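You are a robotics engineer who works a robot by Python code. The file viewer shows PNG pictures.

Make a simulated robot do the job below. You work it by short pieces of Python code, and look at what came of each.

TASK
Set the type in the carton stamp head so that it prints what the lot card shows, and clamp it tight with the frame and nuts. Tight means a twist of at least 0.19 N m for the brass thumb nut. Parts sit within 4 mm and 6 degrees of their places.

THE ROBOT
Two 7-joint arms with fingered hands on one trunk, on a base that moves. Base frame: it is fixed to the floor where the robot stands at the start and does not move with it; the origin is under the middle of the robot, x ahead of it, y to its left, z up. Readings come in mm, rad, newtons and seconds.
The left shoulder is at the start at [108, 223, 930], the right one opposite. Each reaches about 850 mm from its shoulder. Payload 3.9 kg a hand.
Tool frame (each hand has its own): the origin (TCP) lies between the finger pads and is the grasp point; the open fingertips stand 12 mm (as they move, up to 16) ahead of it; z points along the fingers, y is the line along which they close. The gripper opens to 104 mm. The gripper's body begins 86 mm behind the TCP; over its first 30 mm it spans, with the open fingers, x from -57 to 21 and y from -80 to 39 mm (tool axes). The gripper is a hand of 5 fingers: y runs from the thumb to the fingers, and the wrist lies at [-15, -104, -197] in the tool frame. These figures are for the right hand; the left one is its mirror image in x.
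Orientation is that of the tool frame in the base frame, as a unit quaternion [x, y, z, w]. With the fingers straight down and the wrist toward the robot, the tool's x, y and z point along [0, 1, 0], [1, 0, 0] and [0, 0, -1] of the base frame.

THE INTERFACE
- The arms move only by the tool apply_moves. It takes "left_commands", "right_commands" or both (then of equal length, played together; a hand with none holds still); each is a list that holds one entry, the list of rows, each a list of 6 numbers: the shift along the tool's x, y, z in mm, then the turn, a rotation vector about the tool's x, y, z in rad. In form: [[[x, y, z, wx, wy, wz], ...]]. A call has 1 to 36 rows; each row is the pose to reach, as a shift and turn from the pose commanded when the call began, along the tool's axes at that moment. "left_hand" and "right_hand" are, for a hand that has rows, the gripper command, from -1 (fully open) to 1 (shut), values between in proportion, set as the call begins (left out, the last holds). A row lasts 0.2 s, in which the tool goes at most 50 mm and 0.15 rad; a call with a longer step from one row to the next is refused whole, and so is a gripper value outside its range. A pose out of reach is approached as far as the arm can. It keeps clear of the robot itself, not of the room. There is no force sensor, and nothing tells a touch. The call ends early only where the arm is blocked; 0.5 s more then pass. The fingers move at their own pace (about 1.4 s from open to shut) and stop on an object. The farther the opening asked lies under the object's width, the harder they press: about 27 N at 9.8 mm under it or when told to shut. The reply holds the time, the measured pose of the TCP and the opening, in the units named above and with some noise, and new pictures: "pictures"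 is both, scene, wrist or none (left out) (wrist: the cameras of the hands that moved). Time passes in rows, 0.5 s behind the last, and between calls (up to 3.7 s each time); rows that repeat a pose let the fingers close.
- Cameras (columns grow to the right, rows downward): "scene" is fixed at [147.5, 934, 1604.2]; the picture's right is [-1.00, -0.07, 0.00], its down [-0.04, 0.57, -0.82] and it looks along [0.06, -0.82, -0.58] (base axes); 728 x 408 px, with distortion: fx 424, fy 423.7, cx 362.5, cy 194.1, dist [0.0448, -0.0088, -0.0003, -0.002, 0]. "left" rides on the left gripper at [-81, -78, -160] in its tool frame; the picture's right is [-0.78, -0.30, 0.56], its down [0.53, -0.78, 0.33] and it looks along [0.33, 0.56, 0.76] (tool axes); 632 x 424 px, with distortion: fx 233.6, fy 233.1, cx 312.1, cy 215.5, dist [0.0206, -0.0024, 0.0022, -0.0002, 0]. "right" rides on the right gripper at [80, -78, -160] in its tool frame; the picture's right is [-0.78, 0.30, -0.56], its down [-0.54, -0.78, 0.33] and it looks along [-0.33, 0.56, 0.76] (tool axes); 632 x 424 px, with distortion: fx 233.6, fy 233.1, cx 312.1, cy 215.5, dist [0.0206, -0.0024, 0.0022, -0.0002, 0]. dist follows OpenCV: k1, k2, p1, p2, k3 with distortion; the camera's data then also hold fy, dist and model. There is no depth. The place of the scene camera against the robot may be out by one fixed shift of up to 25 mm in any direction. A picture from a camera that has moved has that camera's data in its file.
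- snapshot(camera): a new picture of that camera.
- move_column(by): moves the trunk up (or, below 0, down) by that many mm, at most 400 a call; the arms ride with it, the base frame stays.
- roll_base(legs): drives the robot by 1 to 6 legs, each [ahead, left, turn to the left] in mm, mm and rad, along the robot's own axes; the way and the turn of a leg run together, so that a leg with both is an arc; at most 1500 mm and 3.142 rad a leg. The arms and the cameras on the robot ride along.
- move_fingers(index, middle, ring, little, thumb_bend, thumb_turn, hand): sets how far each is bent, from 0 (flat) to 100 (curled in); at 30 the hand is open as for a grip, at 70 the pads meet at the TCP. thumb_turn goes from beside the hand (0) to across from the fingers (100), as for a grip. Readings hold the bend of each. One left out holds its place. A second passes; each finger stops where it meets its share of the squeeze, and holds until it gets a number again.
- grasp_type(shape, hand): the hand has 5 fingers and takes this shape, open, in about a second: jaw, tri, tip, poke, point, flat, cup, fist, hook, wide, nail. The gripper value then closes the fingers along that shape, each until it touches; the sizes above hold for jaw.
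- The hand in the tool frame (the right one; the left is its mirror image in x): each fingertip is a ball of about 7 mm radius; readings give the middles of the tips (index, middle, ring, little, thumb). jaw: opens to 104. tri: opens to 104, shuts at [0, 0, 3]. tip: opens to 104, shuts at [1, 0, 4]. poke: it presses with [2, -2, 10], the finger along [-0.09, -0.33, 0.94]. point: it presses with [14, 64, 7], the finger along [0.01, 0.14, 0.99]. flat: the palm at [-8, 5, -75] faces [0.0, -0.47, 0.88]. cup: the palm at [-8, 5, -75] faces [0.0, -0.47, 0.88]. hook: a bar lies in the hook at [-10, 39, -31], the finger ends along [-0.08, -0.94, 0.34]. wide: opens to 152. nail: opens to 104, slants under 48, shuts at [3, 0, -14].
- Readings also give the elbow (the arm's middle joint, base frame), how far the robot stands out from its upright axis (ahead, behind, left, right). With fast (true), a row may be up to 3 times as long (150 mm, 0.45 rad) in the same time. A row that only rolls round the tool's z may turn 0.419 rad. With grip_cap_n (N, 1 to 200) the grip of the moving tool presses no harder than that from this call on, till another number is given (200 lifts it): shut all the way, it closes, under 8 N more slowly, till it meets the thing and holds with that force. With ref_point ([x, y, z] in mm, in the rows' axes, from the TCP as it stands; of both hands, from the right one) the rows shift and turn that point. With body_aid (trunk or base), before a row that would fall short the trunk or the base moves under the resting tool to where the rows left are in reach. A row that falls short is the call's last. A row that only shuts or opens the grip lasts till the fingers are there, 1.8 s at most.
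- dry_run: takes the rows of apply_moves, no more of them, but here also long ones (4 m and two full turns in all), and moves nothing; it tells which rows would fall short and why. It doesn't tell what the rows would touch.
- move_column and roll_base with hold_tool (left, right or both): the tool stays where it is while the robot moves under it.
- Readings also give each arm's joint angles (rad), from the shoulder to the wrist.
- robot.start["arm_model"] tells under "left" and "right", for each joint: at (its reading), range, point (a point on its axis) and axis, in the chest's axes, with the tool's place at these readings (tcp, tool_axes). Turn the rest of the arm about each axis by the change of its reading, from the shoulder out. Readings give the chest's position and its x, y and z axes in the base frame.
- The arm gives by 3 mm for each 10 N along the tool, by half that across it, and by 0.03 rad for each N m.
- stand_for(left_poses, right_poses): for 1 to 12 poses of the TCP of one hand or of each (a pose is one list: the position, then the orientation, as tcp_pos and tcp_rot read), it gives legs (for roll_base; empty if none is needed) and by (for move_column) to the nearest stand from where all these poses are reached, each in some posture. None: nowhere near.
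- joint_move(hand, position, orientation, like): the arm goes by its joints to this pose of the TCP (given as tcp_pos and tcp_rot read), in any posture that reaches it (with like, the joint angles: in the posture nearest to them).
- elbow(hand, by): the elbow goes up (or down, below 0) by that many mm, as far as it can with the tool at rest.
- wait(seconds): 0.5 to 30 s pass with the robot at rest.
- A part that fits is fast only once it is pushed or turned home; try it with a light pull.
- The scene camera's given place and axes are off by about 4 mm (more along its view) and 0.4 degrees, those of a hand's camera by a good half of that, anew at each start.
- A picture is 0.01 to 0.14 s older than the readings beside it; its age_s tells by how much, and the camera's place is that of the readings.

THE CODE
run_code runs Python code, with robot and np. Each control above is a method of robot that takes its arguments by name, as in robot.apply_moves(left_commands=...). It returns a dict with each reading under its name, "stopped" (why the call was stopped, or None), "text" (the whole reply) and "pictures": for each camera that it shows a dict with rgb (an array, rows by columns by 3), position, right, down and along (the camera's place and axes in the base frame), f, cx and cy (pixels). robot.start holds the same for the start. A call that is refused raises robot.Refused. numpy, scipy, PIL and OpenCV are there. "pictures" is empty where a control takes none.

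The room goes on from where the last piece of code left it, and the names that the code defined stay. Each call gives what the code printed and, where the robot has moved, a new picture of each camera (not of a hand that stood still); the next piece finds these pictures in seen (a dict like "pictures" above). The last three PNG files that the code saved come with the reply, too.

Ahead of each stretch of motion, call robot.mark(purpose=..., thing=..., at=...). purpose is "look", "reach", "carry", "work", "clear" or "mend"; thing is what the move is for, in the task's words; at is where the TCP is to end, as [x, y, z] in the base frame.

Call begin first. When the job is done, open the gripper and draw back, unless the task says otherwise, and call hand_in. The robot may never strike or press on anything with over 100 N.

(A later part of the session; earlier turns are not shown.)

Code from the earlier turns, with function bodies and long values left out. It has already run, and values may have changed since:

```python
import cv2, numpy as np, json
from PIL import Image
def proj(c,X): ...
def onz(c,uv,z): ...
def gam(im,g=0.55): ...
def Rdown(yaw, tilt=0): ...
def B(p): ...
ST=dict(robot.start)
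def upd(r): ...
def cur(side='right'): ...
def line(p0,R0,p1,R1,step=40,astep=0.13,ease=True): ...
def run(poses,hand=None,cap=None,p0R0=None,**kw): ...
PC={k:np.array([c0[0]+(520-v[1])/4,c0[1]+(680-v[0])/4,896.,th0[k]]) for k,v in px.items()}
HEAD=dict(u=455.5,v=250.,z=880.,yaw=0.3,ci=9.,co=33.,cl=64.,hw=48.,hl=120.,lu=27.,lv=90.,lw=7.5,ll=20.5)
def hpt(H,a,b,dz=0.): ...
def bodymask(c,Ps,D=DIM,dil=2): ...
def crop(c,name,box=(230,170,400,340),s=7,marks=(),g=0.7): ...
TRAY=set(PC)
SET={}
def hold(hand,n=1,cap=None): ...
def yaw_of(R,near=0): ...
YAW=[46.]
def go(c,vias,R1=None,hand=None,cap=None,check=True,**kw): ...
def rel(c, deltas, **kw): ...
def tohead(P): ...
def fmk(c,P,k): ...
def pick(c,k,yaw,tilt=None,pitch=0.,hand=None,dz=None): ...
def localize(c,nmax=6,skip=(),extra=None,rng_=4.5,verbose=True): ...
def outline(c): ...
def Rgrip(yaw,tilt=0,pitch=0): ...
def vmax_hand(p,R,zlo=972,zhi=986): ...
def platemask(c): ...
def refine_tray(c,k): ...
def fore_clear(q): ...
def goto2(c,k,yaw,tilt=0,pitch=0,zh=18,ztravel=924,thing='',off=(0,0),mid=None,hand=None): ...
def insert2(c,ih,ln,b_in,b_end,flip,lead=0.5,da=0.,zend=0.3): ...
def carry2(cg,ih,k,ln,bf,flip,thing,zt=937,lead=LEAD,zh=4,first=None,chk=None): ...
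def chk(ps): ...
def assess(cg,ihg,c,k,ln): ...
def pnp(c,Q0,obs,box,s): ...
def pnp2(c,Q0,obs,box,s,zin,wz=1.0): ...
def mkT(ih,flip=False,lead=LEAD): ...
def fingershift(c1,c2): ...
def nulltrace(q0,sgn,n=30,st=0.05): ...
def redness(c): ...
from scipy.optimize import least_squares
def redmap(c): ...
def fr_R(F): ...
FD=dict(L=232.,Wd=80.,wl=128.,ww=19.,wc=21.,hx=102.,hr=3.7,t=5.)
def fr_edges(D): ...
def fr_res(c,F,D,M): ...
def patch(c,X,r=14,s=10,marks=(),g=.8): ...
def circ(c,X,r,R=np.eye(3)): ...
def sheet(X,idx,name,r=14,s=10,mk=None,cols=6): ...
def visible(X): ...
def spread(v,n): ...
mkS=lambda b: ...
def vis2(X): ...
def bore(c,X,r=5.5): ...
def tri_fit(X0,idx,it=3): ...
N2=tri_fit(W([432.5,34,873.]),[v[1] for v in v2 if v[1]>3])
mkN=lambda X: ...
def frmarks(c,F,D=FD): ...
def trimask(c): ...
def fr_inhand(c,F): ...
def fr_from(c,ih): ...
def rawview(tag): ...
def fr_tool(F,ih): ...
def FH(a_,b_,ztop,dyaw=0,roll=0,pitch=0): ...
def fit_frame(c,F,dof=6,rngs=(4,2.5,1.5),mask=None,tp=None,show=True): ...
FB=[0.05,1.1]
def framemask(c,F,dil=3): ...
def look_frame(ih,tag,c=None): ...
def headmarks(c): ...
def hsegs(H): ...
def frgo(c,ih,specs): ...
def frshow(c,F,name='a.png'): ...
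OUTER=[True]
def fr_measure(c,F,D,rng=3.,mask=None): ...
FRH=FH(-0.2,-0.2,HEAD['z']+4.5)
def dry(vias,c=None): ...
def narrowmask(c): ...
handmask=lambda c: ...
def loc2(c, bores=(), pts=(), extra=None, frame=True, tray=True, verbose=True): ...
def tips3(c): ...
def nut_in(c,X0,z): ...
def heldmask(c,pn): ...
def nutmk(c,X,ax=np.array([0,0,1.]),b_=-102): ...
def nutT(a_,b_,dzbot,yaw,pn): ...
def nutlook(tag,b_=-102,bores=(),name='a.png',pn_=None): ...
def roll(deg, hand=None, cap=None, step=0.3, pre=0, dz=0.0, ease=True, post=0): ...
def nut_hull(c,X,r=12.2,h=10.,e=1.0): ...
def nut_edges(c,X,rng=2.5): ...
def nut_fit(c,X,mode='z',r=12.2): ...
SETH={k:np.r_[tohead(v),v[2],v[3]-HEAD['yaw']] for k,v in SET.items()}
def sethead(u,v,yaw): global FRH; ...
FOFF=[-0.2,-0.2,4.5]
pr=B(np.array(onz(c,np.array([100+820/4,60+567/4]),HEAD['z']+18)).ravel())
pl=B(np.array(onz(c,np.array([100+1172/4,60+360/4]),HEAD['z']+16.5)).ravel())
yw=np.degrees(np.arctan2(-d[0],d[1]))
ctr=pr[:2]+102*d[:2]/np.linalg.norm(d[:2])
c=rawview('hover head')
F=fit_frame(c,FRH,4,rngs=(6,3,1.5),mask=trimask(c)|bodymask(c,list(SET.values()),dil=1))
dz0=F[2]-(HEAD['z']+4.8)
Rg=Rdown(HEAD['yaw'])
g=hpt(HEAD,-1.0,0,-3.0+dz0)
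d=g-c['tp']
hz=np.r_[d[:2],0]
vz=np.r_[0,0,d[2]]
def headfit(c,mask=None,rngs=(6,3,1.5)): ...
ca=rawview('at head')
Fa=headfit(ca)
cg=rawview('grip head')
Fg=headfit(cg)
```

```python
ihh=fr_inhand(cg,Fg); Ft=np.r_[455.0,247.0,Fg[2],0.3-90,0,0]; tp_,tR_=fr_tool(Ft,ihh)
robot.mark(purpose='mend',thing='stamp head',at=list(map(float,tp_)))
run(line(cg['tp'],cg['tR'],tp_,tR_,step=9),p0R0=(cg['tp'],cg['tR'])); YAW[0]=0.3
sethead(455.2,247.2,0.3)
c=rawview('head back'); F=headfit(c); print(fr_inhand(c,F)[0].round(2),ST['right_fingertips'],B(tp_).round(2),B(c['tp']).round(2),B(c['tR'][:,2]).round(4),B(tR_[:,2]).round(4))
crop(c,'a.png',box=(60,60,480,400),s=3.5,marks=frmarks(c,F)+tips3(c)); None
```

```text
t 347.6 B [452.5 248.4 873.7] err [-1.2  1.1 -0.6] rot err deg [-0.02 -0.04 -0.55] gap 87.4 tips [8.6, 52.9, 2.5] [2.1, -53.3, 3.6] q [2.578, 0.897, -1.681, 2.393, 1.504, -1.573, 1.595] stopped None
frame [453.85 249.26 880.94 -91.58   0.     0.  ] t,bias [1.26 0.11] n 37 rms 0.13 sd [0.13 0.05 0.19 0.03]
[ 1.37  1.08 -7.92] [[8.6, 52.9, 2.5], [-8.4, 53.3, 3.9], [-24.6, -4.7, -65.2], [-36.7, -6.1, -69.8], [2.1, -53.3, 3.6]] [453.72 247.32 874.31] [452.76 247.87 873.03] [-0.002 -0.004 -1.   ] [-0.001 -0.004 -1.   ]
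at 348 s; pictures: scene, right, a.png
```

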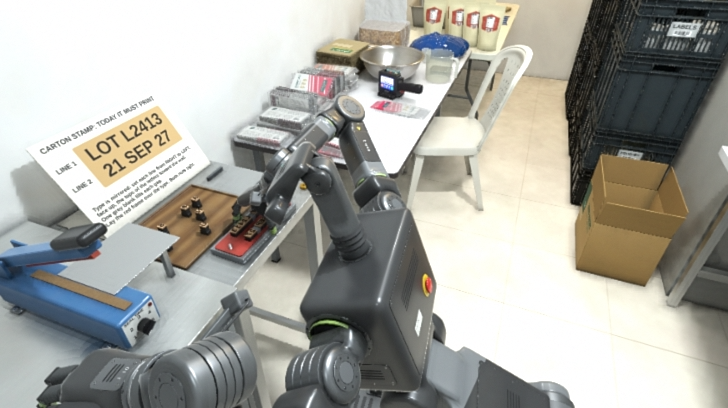

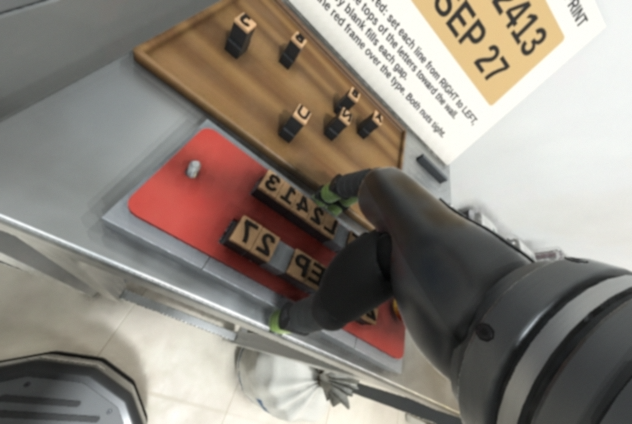

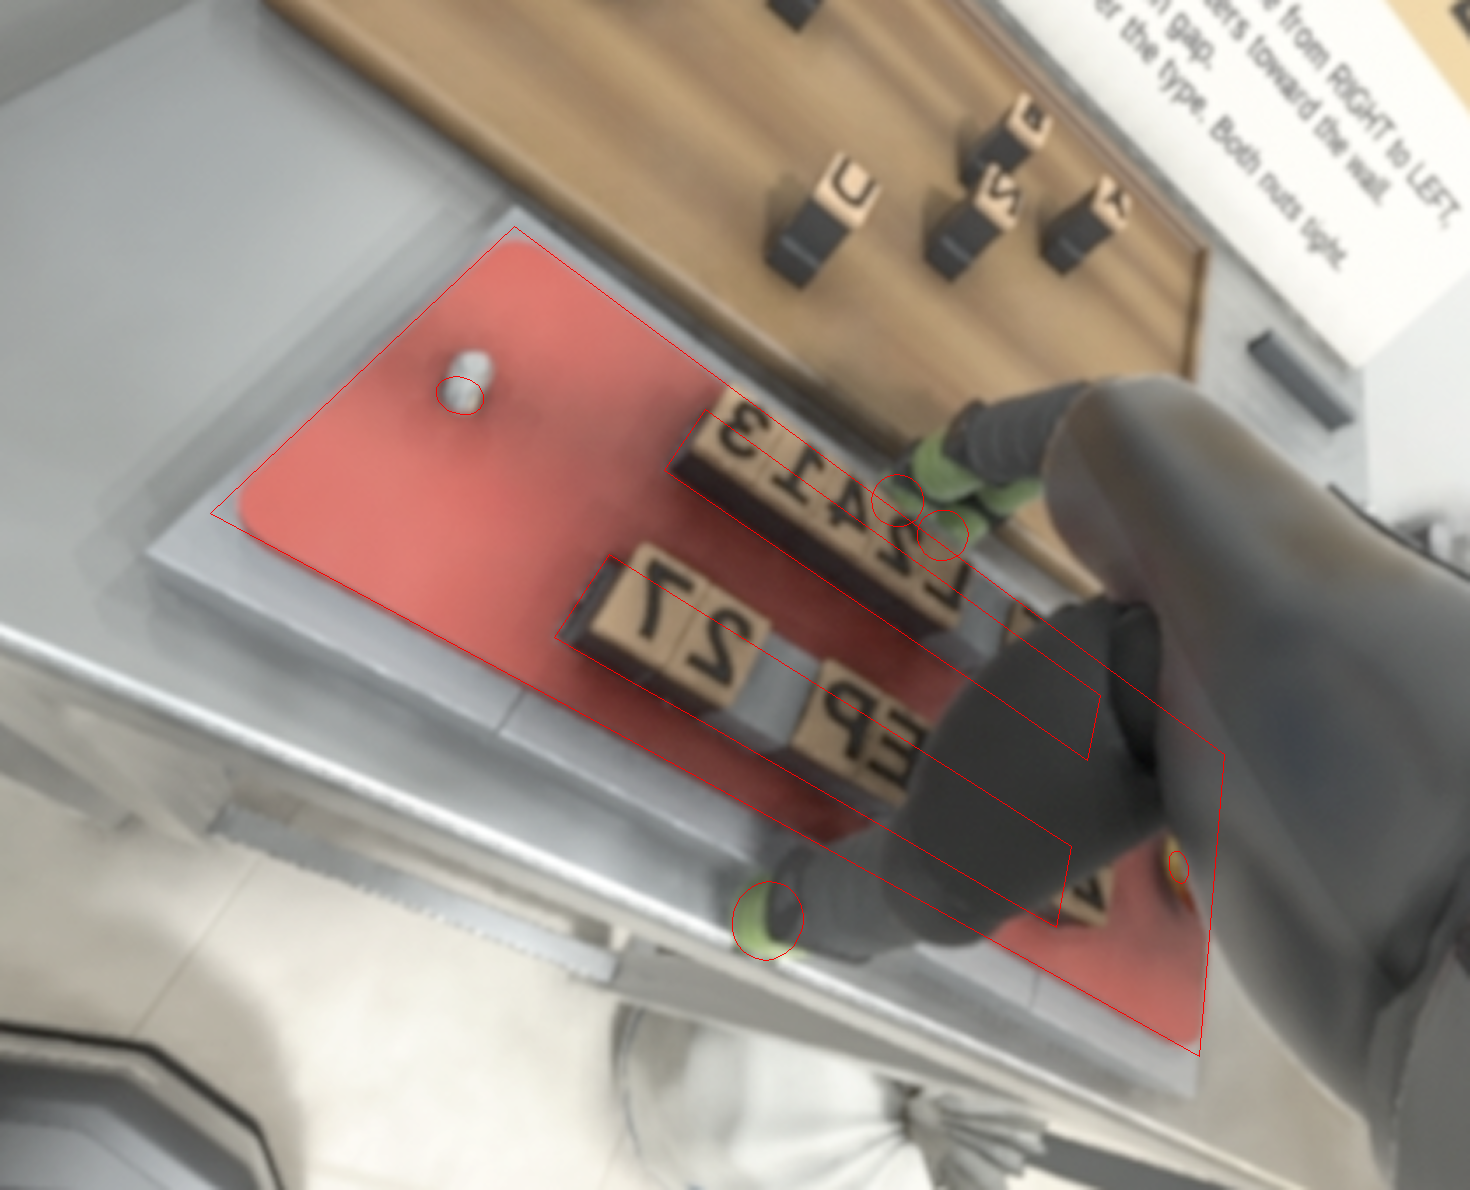

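```python
c_held=c; F_held=F
hold(-1,1)
c=rawview('head rel'); F=headfit(c); print(fr_inhand(c,F)[0].round(2),'before',fr_inhand(c_held,F_held)[0].round(2),'yaw in hand',F[3]-yaw_of(c['tR'],0),F_held[3]-yaw_of(c_held['tR'],0))
sethead(F[0]+0.2,F[1]+0.2,F[3]+90)
rel(c,[(0,0,6),(0,0,22),(0,-3,42)])
c=rawview('lifted'); sr=B(hpt(HEAD,0,-102)); YS=113.
robot.mark(purpose='reach',thing='brass thumb nut',at=list(map(float,hpt(HEAD,0,-102,19))))
go(c,[(sr[0],sr[1],920,YS),(sr[0],sr[1],912,YS)],blend=[(20,4)],hand=0.34)
c=rawview('hover nut R'); F=headfit(c)
X=hpt(HEAD,0,-102,18)
crop(c,'a.png',box=(200,100,420,340),s=5,marks=frmarks(c,F)+tips3(c)+[circ(c,X,12)]); None
```

```text
t 349.3 B [454.1 246.8 874.2] err [ 1.6 -1.6  0.5] rot err deg [0.07 0.09 0.16] gap 101.2 tips [9.2, 57.8, 2.6] [0.0, -58.6, 2.8] q [2.576, 0.902, -1.681, 2.391, 1.503, -1.571, 1.587] stopped None
frame [453.21 249.15 882.75 -91.58   0.     0.  ] t,bias [1.19 0.09] n 37 rms 0.08 sd [0.11 0.05 0.17 0.03]
[ 2.76  0.37 -8.  ] before [ 1.37  1.08 -7.92] yaw in hand -91.65826907279272 -91.52563565820257
t 350.4 B [454.4 244.4 917.1] err [1.6 1.  0.3] rot err deg [0.04 0.02 0.11] gap 101.2 tips [9.2, 57.8, 2.6] [0.0, -58.6, 2.8] q [2.637, 0.899, -1.609, 2.309, 1.611, -1.627, 1.504] stopped None
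t 354.6 B [451.5 146.  911.7] err [ 0.9 -1.4 -0.3] rot err deg [ 0.32  0.12 -0.07] gap 34.6 tips [9.2, 24.0, 3.7] [0.0, -24.3, 3.0] q [2.262, 1.192, -1.433, 1.808, 2.414, -1.674, -1.018] stopped None
19 rows
frame [452.8  249.86 882.14 -91.43   0.     0.  ] t,bias [1.1  0.05] n 36 rms 0.14 sd [0.12 0.37 0.5  0.05]
at 355 s; pictures: scene, right, a.png
```

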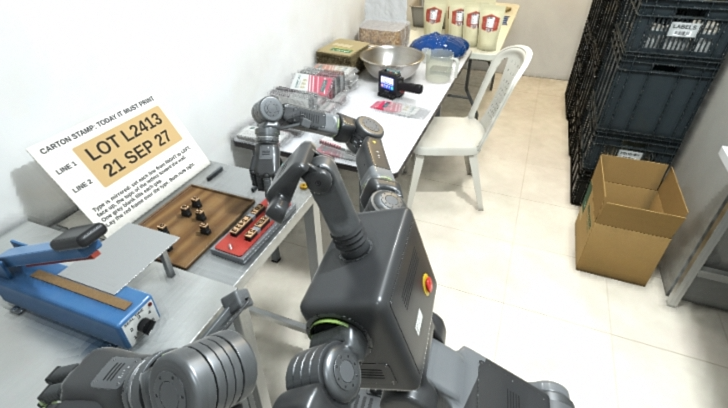

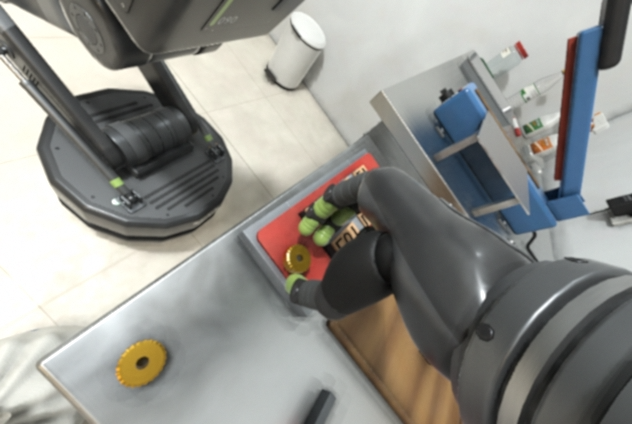

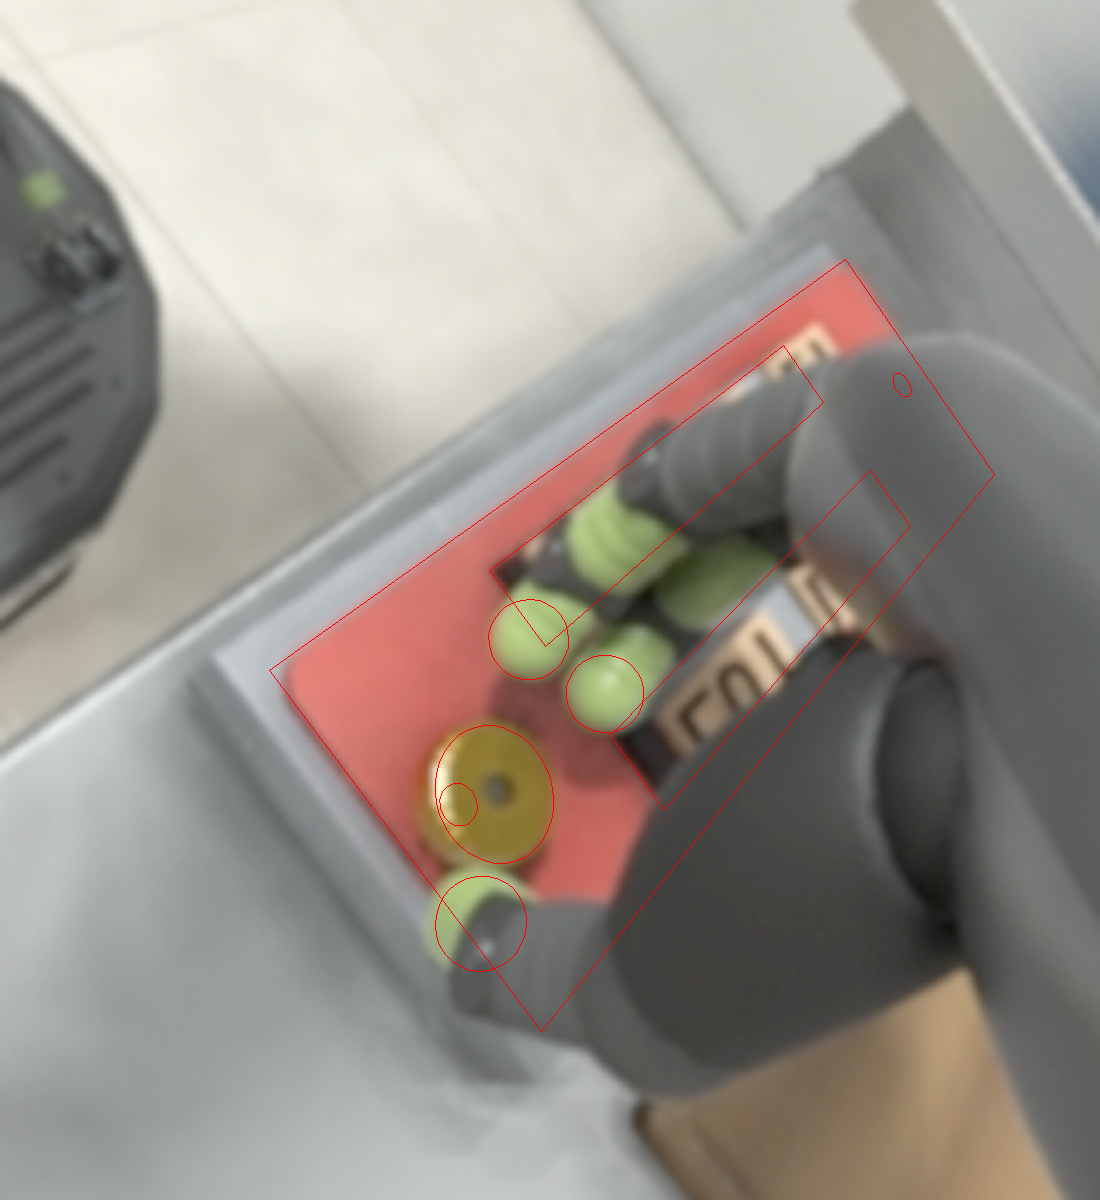

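```python
def relook(tag,b_,ztop_guess,c=None,name='a.png',upd_head=True):
    # frame and nut in this view's own coordinates
    if c is None: c=rawview(tag)
    Xn=hpt(HEAD,0,b_,ztop_guess); m=np.zeros((424,632),np.uint8); cv2.fillConvexPoly(m,cv2.convexHull(nut_hull(c,Xn,14.5).round().astype(np.int32)),1)
    mask=narrowmask(c)|bodymask(c,list(SET.values()),dil=1)|(m>0)|platemask(c)
    F=FRH.copy(); D=dict(FD); D['t']=FB[1]
    for rg in (5,2.5,1.5):
        M=fr_measure(c,F,FD,rg,mask)
        s=least_squares(lambda x:np.r_[fr_res(c,np.r_[x,0,0],D,M)+FB[0],(x[2]-FRH[2])*0.35],F[:4],loss='soft_l1',f_scale=.3); F=np.r_[s.x,0,0]
    o,R=fr_R(F); ax=o+R@[-b_,0,0]+R@np.array([FOFF[1],-FOFF[0],0])
    X,dr,n,e=nut_fit(c,ax+[0,0,ztop_guess-FOFF[2]])
    X2,dr2,n2,e2=nut_fit(c,X,'xy')
    c['F']=F; c['nut']=X2; c['ax']=ax; c['ty']=yaw_of(c['tR'],YAW[0])
    print('frame',F[:4].round(2),len(M),'| nut top over frame %.2f'%(X[2]-F[2]),'(dr %.2f n %d e %.2f)'%(dr,n,e),'off axis',B(X2-X)[:2].round(2),'| tool over frame %.2f'%(c['tp'][2]-F[2]),'nut in tool',(c['tR'].T@(X2-c['tp'])).round(2),'tool-frame yaw %.2f'%(c['ty']-F[3]-90),c['tips'][[0,1,4]].tolist())
    if name: Image.fromarray(np.hstack([crop(c,None,box=(265,215,345,295),s=9,g=.6,marks=m_) for m_ in ([],[circ(c,X2,12),circ(c,X2,3),circ(c,X2-[0,0,10],12)]+tips3(c))])).save(name)
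    if upd_head: sethead(F[0]-FOFF[0],F[1]-FOFF[1],F[3]+90)
    return c
c=relook('',-102,18,c)
def to_nut(c,yaw,over=14.0,n=3):
    Rg=Rdown(yaw); g=np.r_[c['nut'][:2],c['F'][2]+over]-Rg@np.array([0,0.3,0]); d=g-c['tp']; hz=np.r_[d[:2],0]; vz=np.r_[0,0,d[2]]
    return [(c['tp']+hz+f*vz,Rg) for f in {1:(1,),2:(.55,1),3:(.3,.75,1)}[n]]
run(to_nut(c,YS),p0R0=(c['tp'],c['tR'])); YAW[0]=YS
c=relook('at nut R',-102,18)
```

```text
frame [452.8  249.97 882.14 -91.42] 33 | nut top over frame 14.14 (dr -0.18 n 30 e 0.24) off axis [ 0.11 -0.04] | tool over frame 28.98 nut in tool [-0.83  2.09 14.85] tool-frame yaw 114.48 [[9.2, 24.0, 3.7], [-8.9, 23.8, 4.6], [0.0, -24.3, 3.0]]
t 355.6 B [452.4 147.3 895.6] err [ 1.7 -0.6 -0.5] rot err deg [-0.17 -0.19 -0.07] gap 34.6 tips [9.2, 24.0, 3.7] [0.0, -24.3, 3.0] q [2.232, 1.203, -1.44, 1.834, 2.389, -1.646, -1.03] stopped None
frame [453.69 250.   881.7  -91.51] 34 | nut top over frame 14.34 (dr -0.01 n 24 e 0.35) off axis [ 0.2  -0.15] | tool over frame 14.34 nut in tool [ 0.48  0.76 -0.01] tool-frame yaw 114.41 [[9.2, 24.0, 3.7], [-8.9, 23.8, 4.6], [0.0, -24.3, 3.0]]
at 356 s; pictures: scene, right, a.png
```

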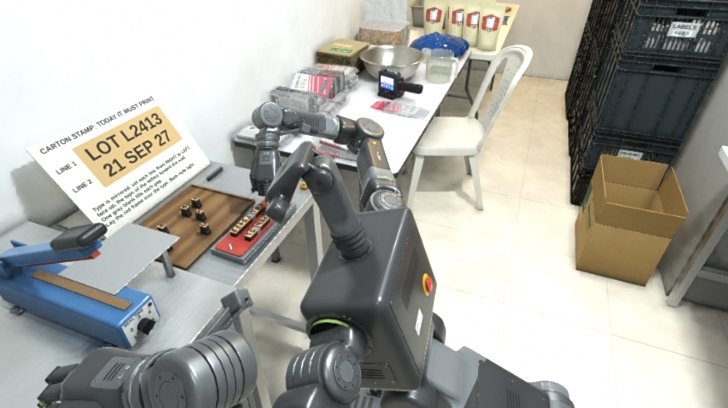

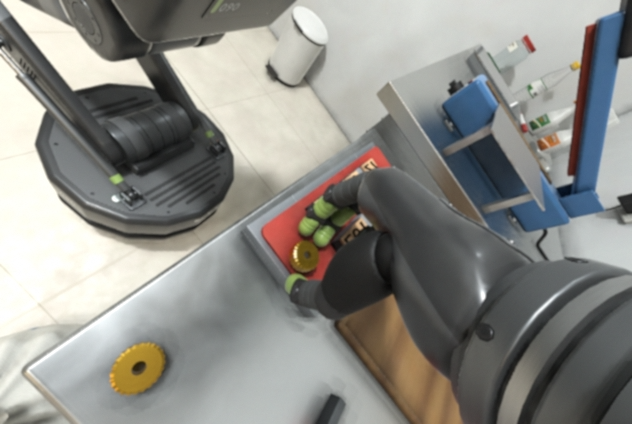

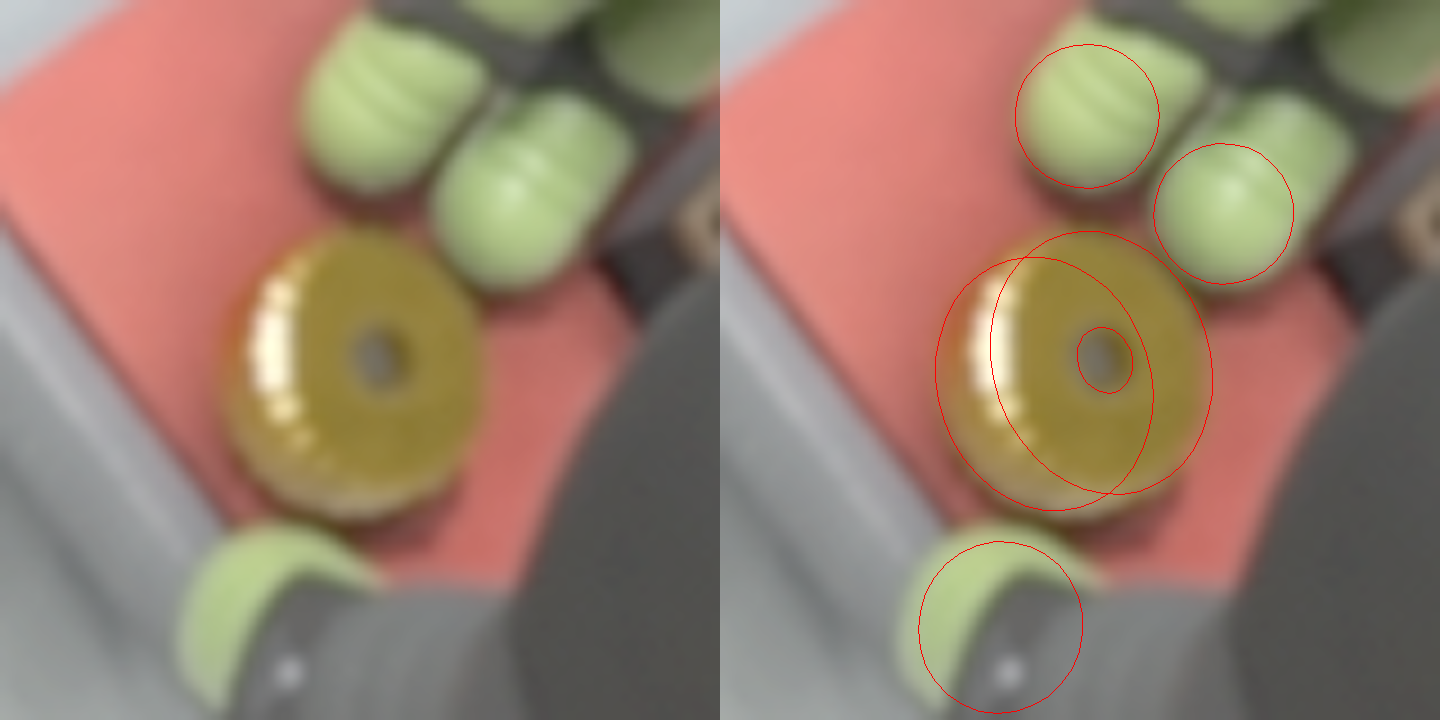

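```python
def back(deg,lift=5.,hand=0.34,step=0.4,end=0.):
    ang=-np.radians(deg); n=int(np.ceil(abs(ang)/step*1.15)); t=np.arange(1,n+1)/n; t=0.72*t+0.28*(3*t*t-2*t**3)
    z=np.full(n,lift); z[-2]=lift*.75+end*.25; z[-1]=lift*.35+end*.65
    rowsA=[[0,0,0,0,0,0.],[0,0,-lift*.8,0,0,ang*0.03]]+[[0,0,float(-zz),0,0,float(ang*(0.03+.97*s))] for s,zz in zip(t,z)]+[[0,0,-end,0,0,ang]]
    rowsB=[[0,0,0,0,0,0.],[0,0,-lift,0,0,0.]]+[[0,0,-lift,0,0,float(ang*s)] for s in t]+[[0,0,-end,0,0,ang]]
    for rows in ((rowsA,rowsB) if MERGE[0] else (rowsB,)):
        try: r=upd(robot.apply_moves(right_commands=[[[float(x) for x in q] for q in rows]],right_hand=hand)); break
        except robot.Refused as ex: print('refused:',ex); MERGE[0]=False
    p,R=cur(); YAW[0]=yaw_of(R,YAW[0]+deg); print('t',r['time_s'],len(rows),'rows B',B(p).round(1),'yaw %.1f'%YAW[0],r['stopped'])
MERGE=[True]
robot.mark(purpose='work',thing='brass thumb nut',at=list(map(float,c['tp'])))
roll(-198,hand=1,cap=15,pre=1,step=0.36)
ce=relook('end R',-102,18.5,name='b.png',upd_head=False)
```

```text
t 359.4 13 rows B [452.1 148.  895.9] yaw -84.9 gap 17.2 q [2.841, 0.724, -2.073, 2.108, 1.96, -2.012, 2.723] None
frame [453.37 249.95 882.38 -91.49] 18 | nut top over frame 16.11 (dr -1.18 n 13 e 0.28) off axis [-0.12  0.24] | tool over frame 13.55 nut in tool [ 0.81 -0.88 -2.56] tool-frame yaw -83.31 [[8.7, 13.9, 3.5], [-9.4, 12.6, 4.2], [0.4, -16.3, 1.6]]
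at 359 s; pictures: scene, right, b.png
```

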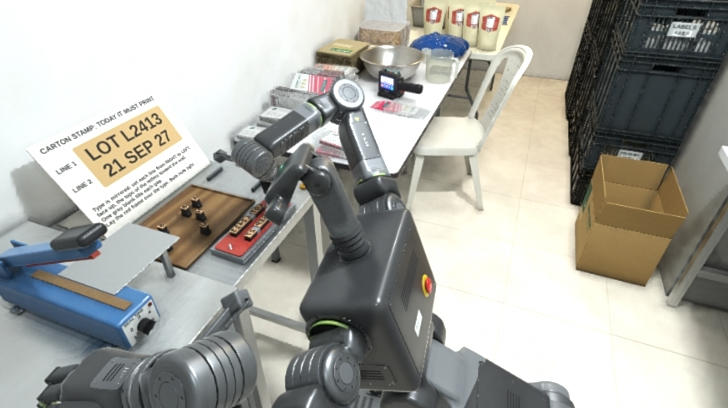

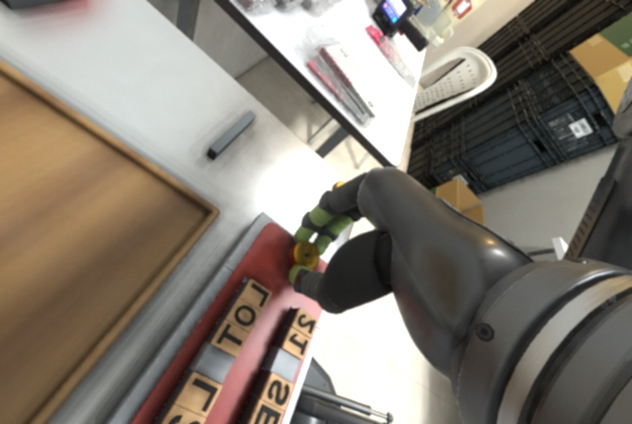

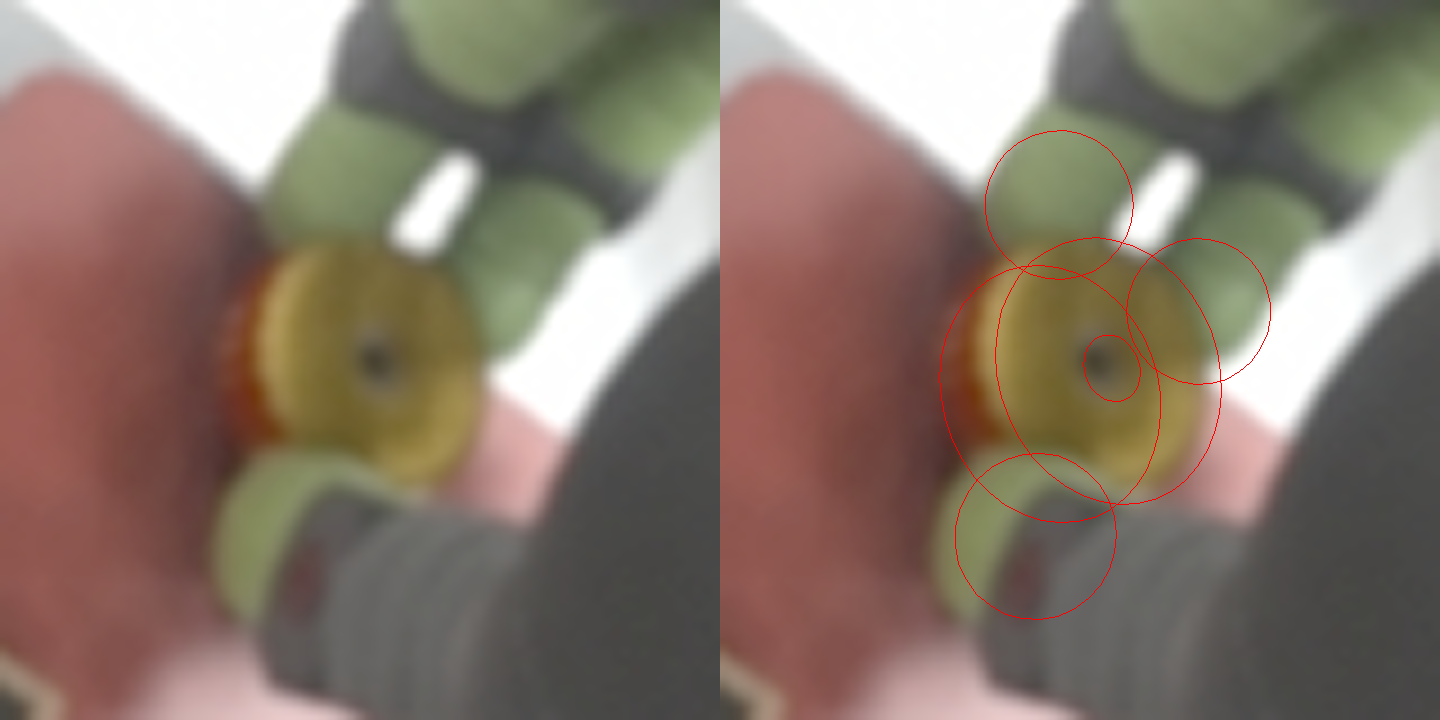

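```python
back(198)
c=relook('at nut R',-102,18.5)
```

```text
refused: row 12 steps farther than a row can; nothing moved
t 363.3 13 rows B [451.3 148.6 897.3] yaw 113.0 None
frame [453.23 248.87 881.62 -91.18] 35 | nut top over frame 13.95 (dr -0.13 n 24 e 0.31) off axis [0. 0.] | tool over frame 15.70 nut in tool [-0.35 -0.29  1.75] tool-frame yaw 114.34 [[9.6, 24.8, 4.2], [-9.7, 24.5, 4.3], [0.4, -25.0, 2.6]]
at 363 s; pictures: scene, right, a.png
```

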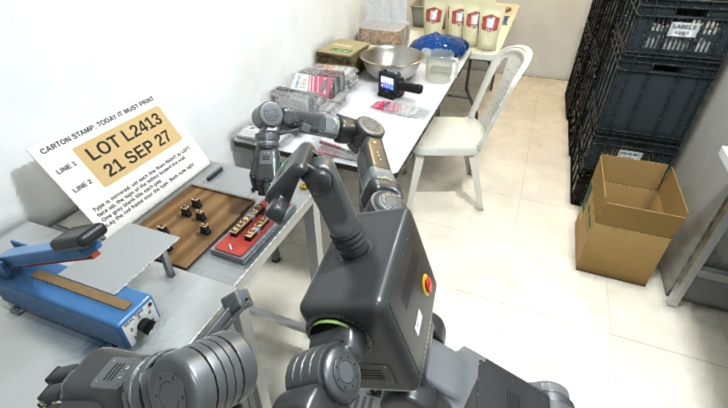

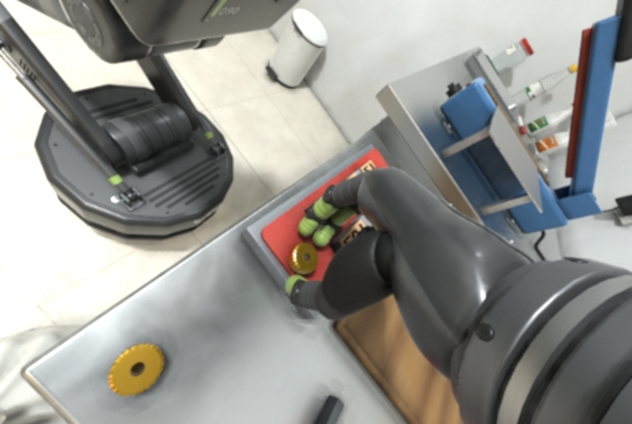

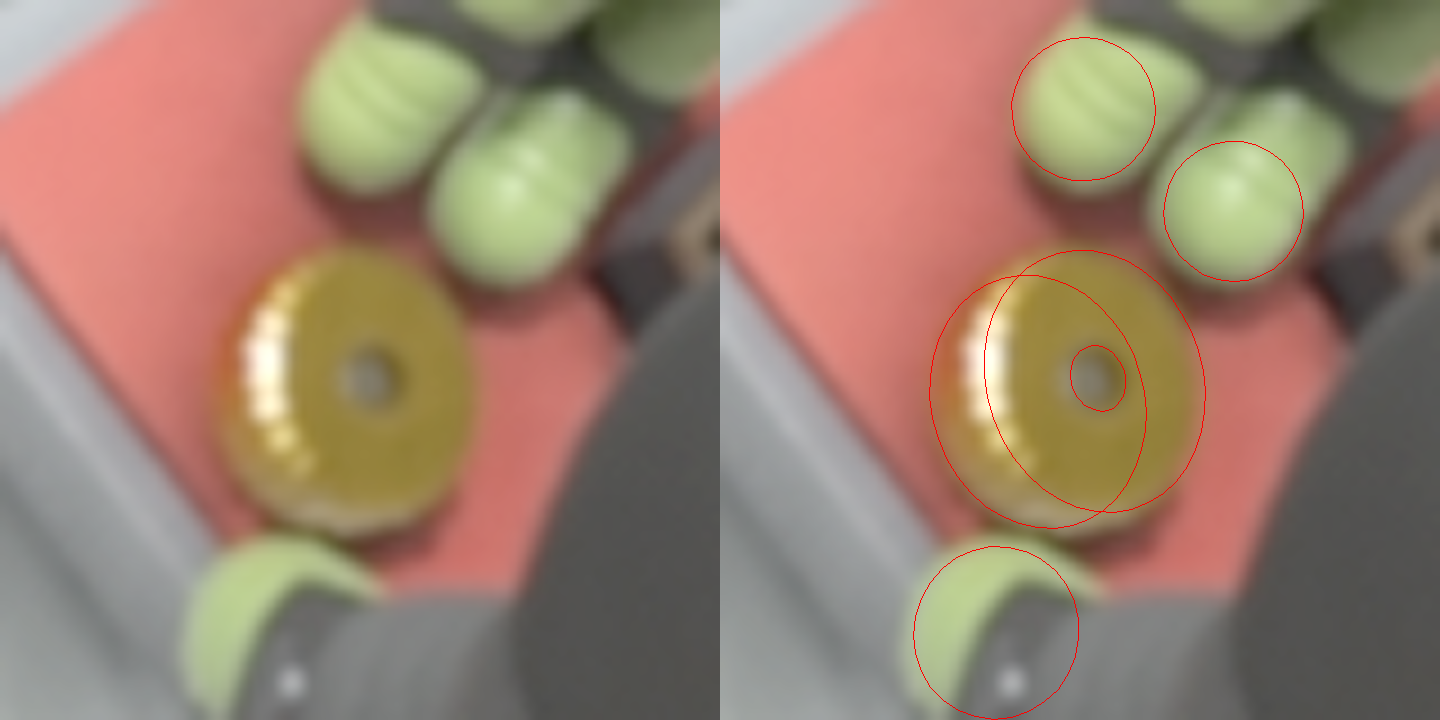

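```python
def sendrows(rows,hand=None,cap=None):
    a_=dict(right_commands=[[[float(x) for x in q] for q in rows]])
    if hand is not None: a_['right_hand']=float(hand)
    if cap is not None: a_['grip_cap_n']=cap
    return upd(robot.apply_moves(**a_))
def ease(ang,step):
    n=int(np.ceil(abs(ang)/step*1.15)); t=np.arange(1,n+1)/n; return 0.72*t+0.28*(3*t*t-2*t**3)
CY=[113.]   # commanded yaw
def stroke(c,y1,cap=20,over=13.8,step=0.36):
    # close (centring on the nut in the same row), then turn clockwise to y1
    g=np.r_[c['nut'][:2],c['F'][2]+over]-c['tR']@np.array([0,0.2,0]); d=c['tR'].T@(g-c['tp']); d[abs(d)<0.35]=0; d=np.clip(d,-2.5,2.5)
    ang=-np.radians(y1-CY[0]); rows=[np.r_[d,0,0,0]]+[np.r_[d,0,0,ang*s] for s in ease(ang,step)]
    r=sendrows(rows,1,cap); CY[0]=y1; YAW[0]=y1; p,R=cur()
    print('stroke t',r['time_s'],'corr',d.round(1),'B',B(p).round(1),'lag %.2f'%(yaw_of(R,y1)-y1),'tips',[r['right_fingertips'][j] for j in(0,1,4)],r['stopped'])
def back(y1,lift=5.,hand=0.34,step=0.4,end=-0.3):
    ang=-np.radians(y1-CY[0]); t=ease(ang,step); n=len(t); z=np.full(n,lift); z[-2:]=[lift-1.2,lift-2.4]
    rows=[np.zeros(6),[0,0,-lift*.85,0,0,0]]+[[0,0,-zz,0,0,ang*s] for s,zz in zip(t,z)]+[[0,0,-end,0,0,ang]]
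    r=sendrows(rows,hand); CY[0]=y1; YAW[0]=y1; p,R=cur(); print('back t',r['time_s'],'B',B(p).round(1),'lag %.2f'%(yaw_of(R,y1)-y1),r['stopped'])
def loaded(ce):
    T=ce['tips']; return (ce['ty']-CY[0]),T[4,0]-(T[0,0]+T[1,0])/2
def cycles(c,n,b_,yhi,ylo,cap=20):
    for i in range(n):
        h0=np.array([HEAD['u'],HEAD['v'],HEAD['yaw']])
        stroke(c,ylo,cap); ce=relook('end',b_,18,name='b.png',upd_head=False); lag,sh=loaded(ce); print('   lag %.2f shear %.1f'%(lag,sh))
        moved=np.hypot(*(ce['F'][:2]-h0[:2]))>3 or abs(ce['F'][3]+90-h0[2])>1
        if moved or lag>0.45 or abs(sh)>2.0: print('STOP at end of stroke',moved); return ce,False
        back(yhi); c=relook('at nut',b_,18)
        if np.hypot(*(c['F'][:2]-h0[:2]))>3: print('STOP moved'); return c,False
    return c,True
c,ok=cycles(c,2,-102,120,-98)
```

```text
stroke t 366.3 corr [ 0.  -0.5  1.9] B [452.4 146.7 895.2] lag -0.13 tips [[9.4, 11.2, 4.2], [-8.7, 15.1, 3.4], [0.6, -16.8, 1.9]] None
frame [453.57 248.5  882.38 -91.95] 9 | nut top over frame 14.84 (dr -0.39 n 10 e 0.47) off axis [-0.98  0.41] | tool over frame 13.31 nut in tool [-2.99  0.57 -1.55] tool-frame yaw -96.20 [[9.4, 11.2, 4.2], [-8.7, 15.1, 3.4], [0.6, -16.8, 1.9]]
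   lag -0.15 shear 0.2
back t 370.4 B [453.4 148.4 897.2] lag -0.29 None
frame [451.99 249.   882.38 -91.82] 15 | nut top over frame 14.46 (dr -0.28 n 30 e 0.31) off axis [-0.11  0.06] | tool over frame 14.89 nut in tool [4.1  0.82 0.41] tool-frame yaw 121.62 [[8.4, 25.1, 4.2], [-9.8, 23.4, 3.9], [-0.7, -26.3, 3.0]]
stroke t 373.7 corr [2.5 0.6 1.1] B [451.1 147.1 895.6] lag 0.35 tips [[9.7, 12.4, 3.4], [-9.0, 16.3, 4.9], [-0.2, -16.5, 2.9]] None
frame [452.28 248.63 882.38 -92.65] 9 | nut top over frame 14.26 (dr -1.24 n 7 e 0.36) off axis [-0.32 -1.52] | tool over frame 12.30 nut in tool [-2.79  0.7  -1.95] tool-frame yaw -94.83 [[9.7, 12.4, 3.4], [-9.0, 16.3, 4.9], [-0.2, -16.5, 2.9]]
   lag 0.52 shear -0.5
STOP at end of stroke False
at 374 s; pictures: scene, right, a.png, b.png
```

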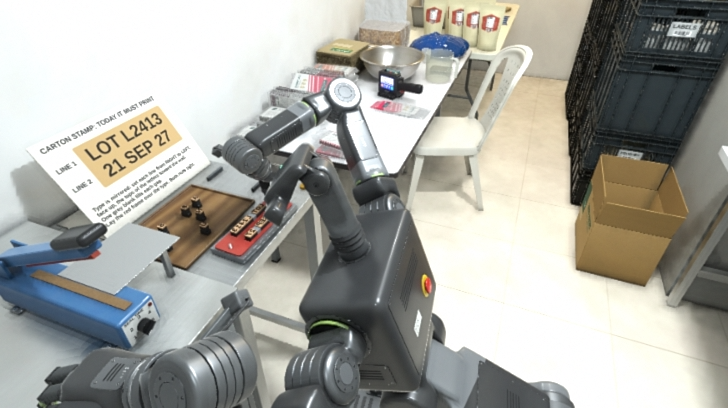

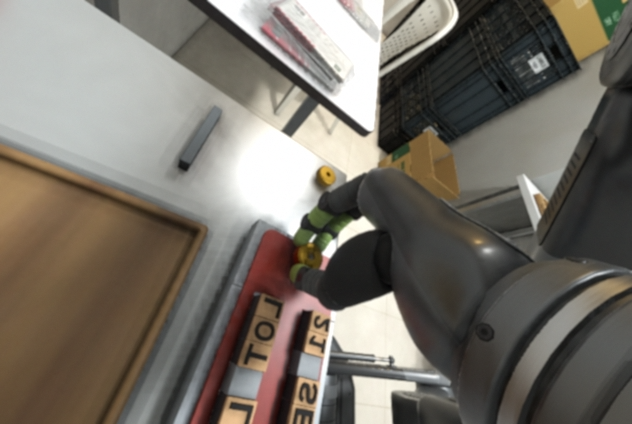

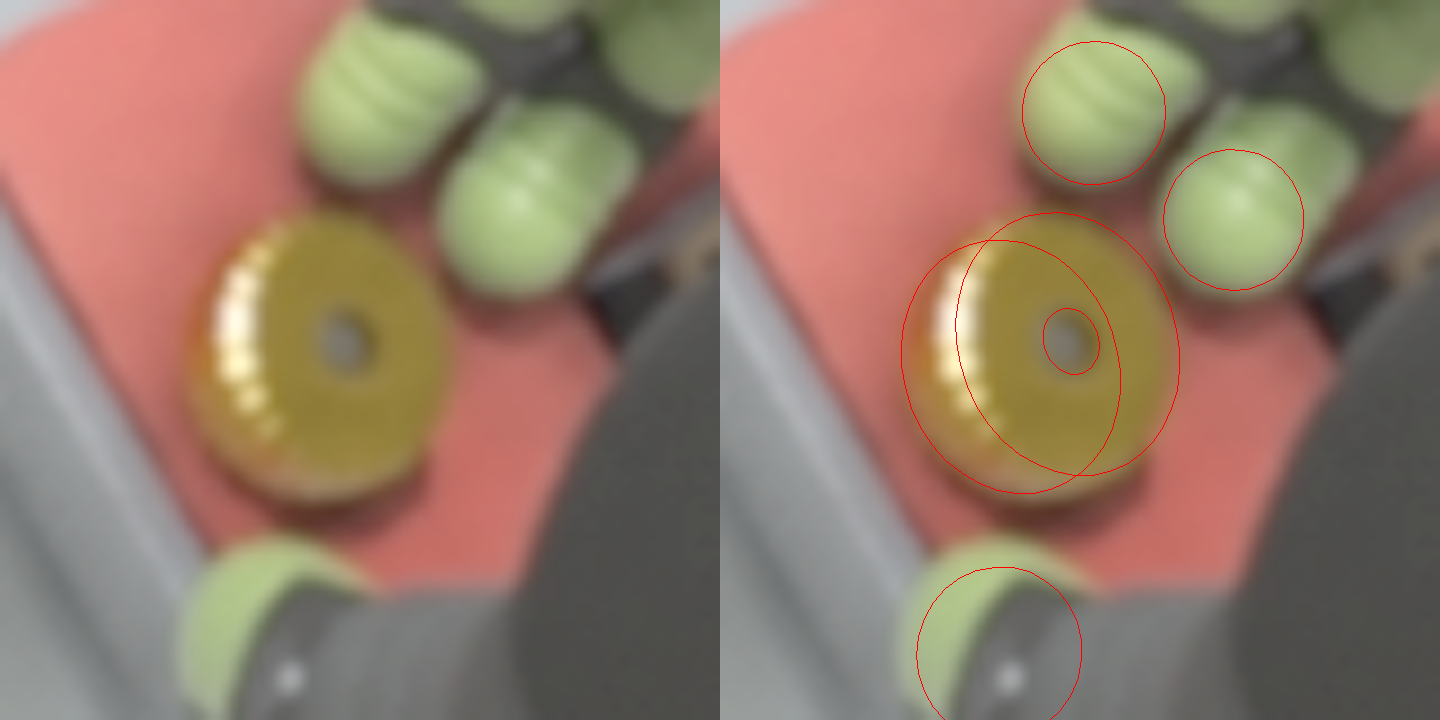

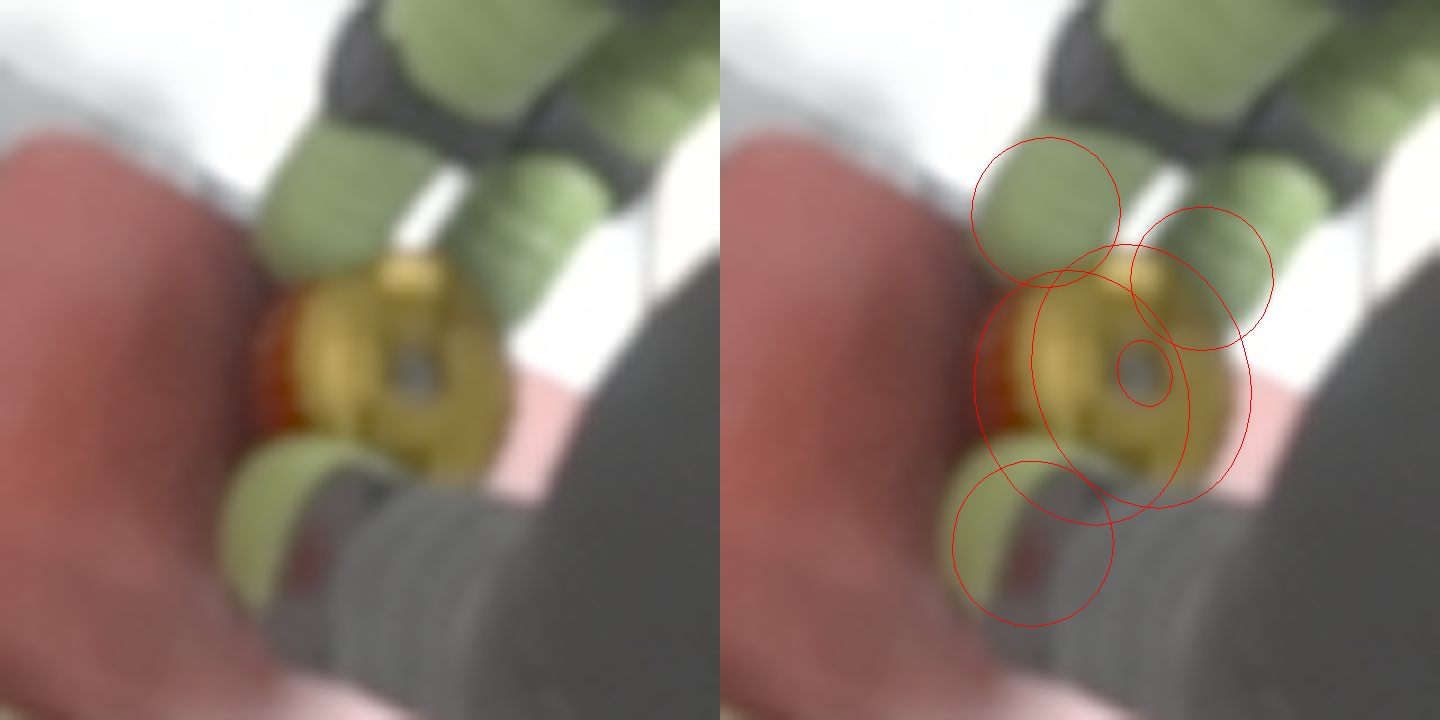

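```python
import inspect
c=relook('now',-102,18,name='b.png',upd_head=False)
Image.fromarray(cv2.resize(gam(c['rgb'],.7),None,fx=2,fy=2,interpolation=cv2.INTER_CUBIC)).save('a.png')
s_=robot.snapshot(camera='scene'); im=s_['pictures']['scene']['rgb']; Image.fromarray(cv2.resize(im,None,fx=2,fy=2,interpolation=cv2.INTER_CUBIC)).save('c.png')
```

```text
frame [452.25 248.63 882.38 -92.64] 9 | nut top over frame 14.30 (dr -1.30 n 7 e 0.37) off axis [-0.31 -1.41] | tool over frame 12.30 nut in tool [-2.79  0.59 -2.  ] tool-frame yaw -94.85 [[9.7, 12.4, 3.4], [-9.0, 16.3, 4.9], [-0.2, -16.5, 2.9]]
at 374 s; pictures: b.png, a.png, c.png
```

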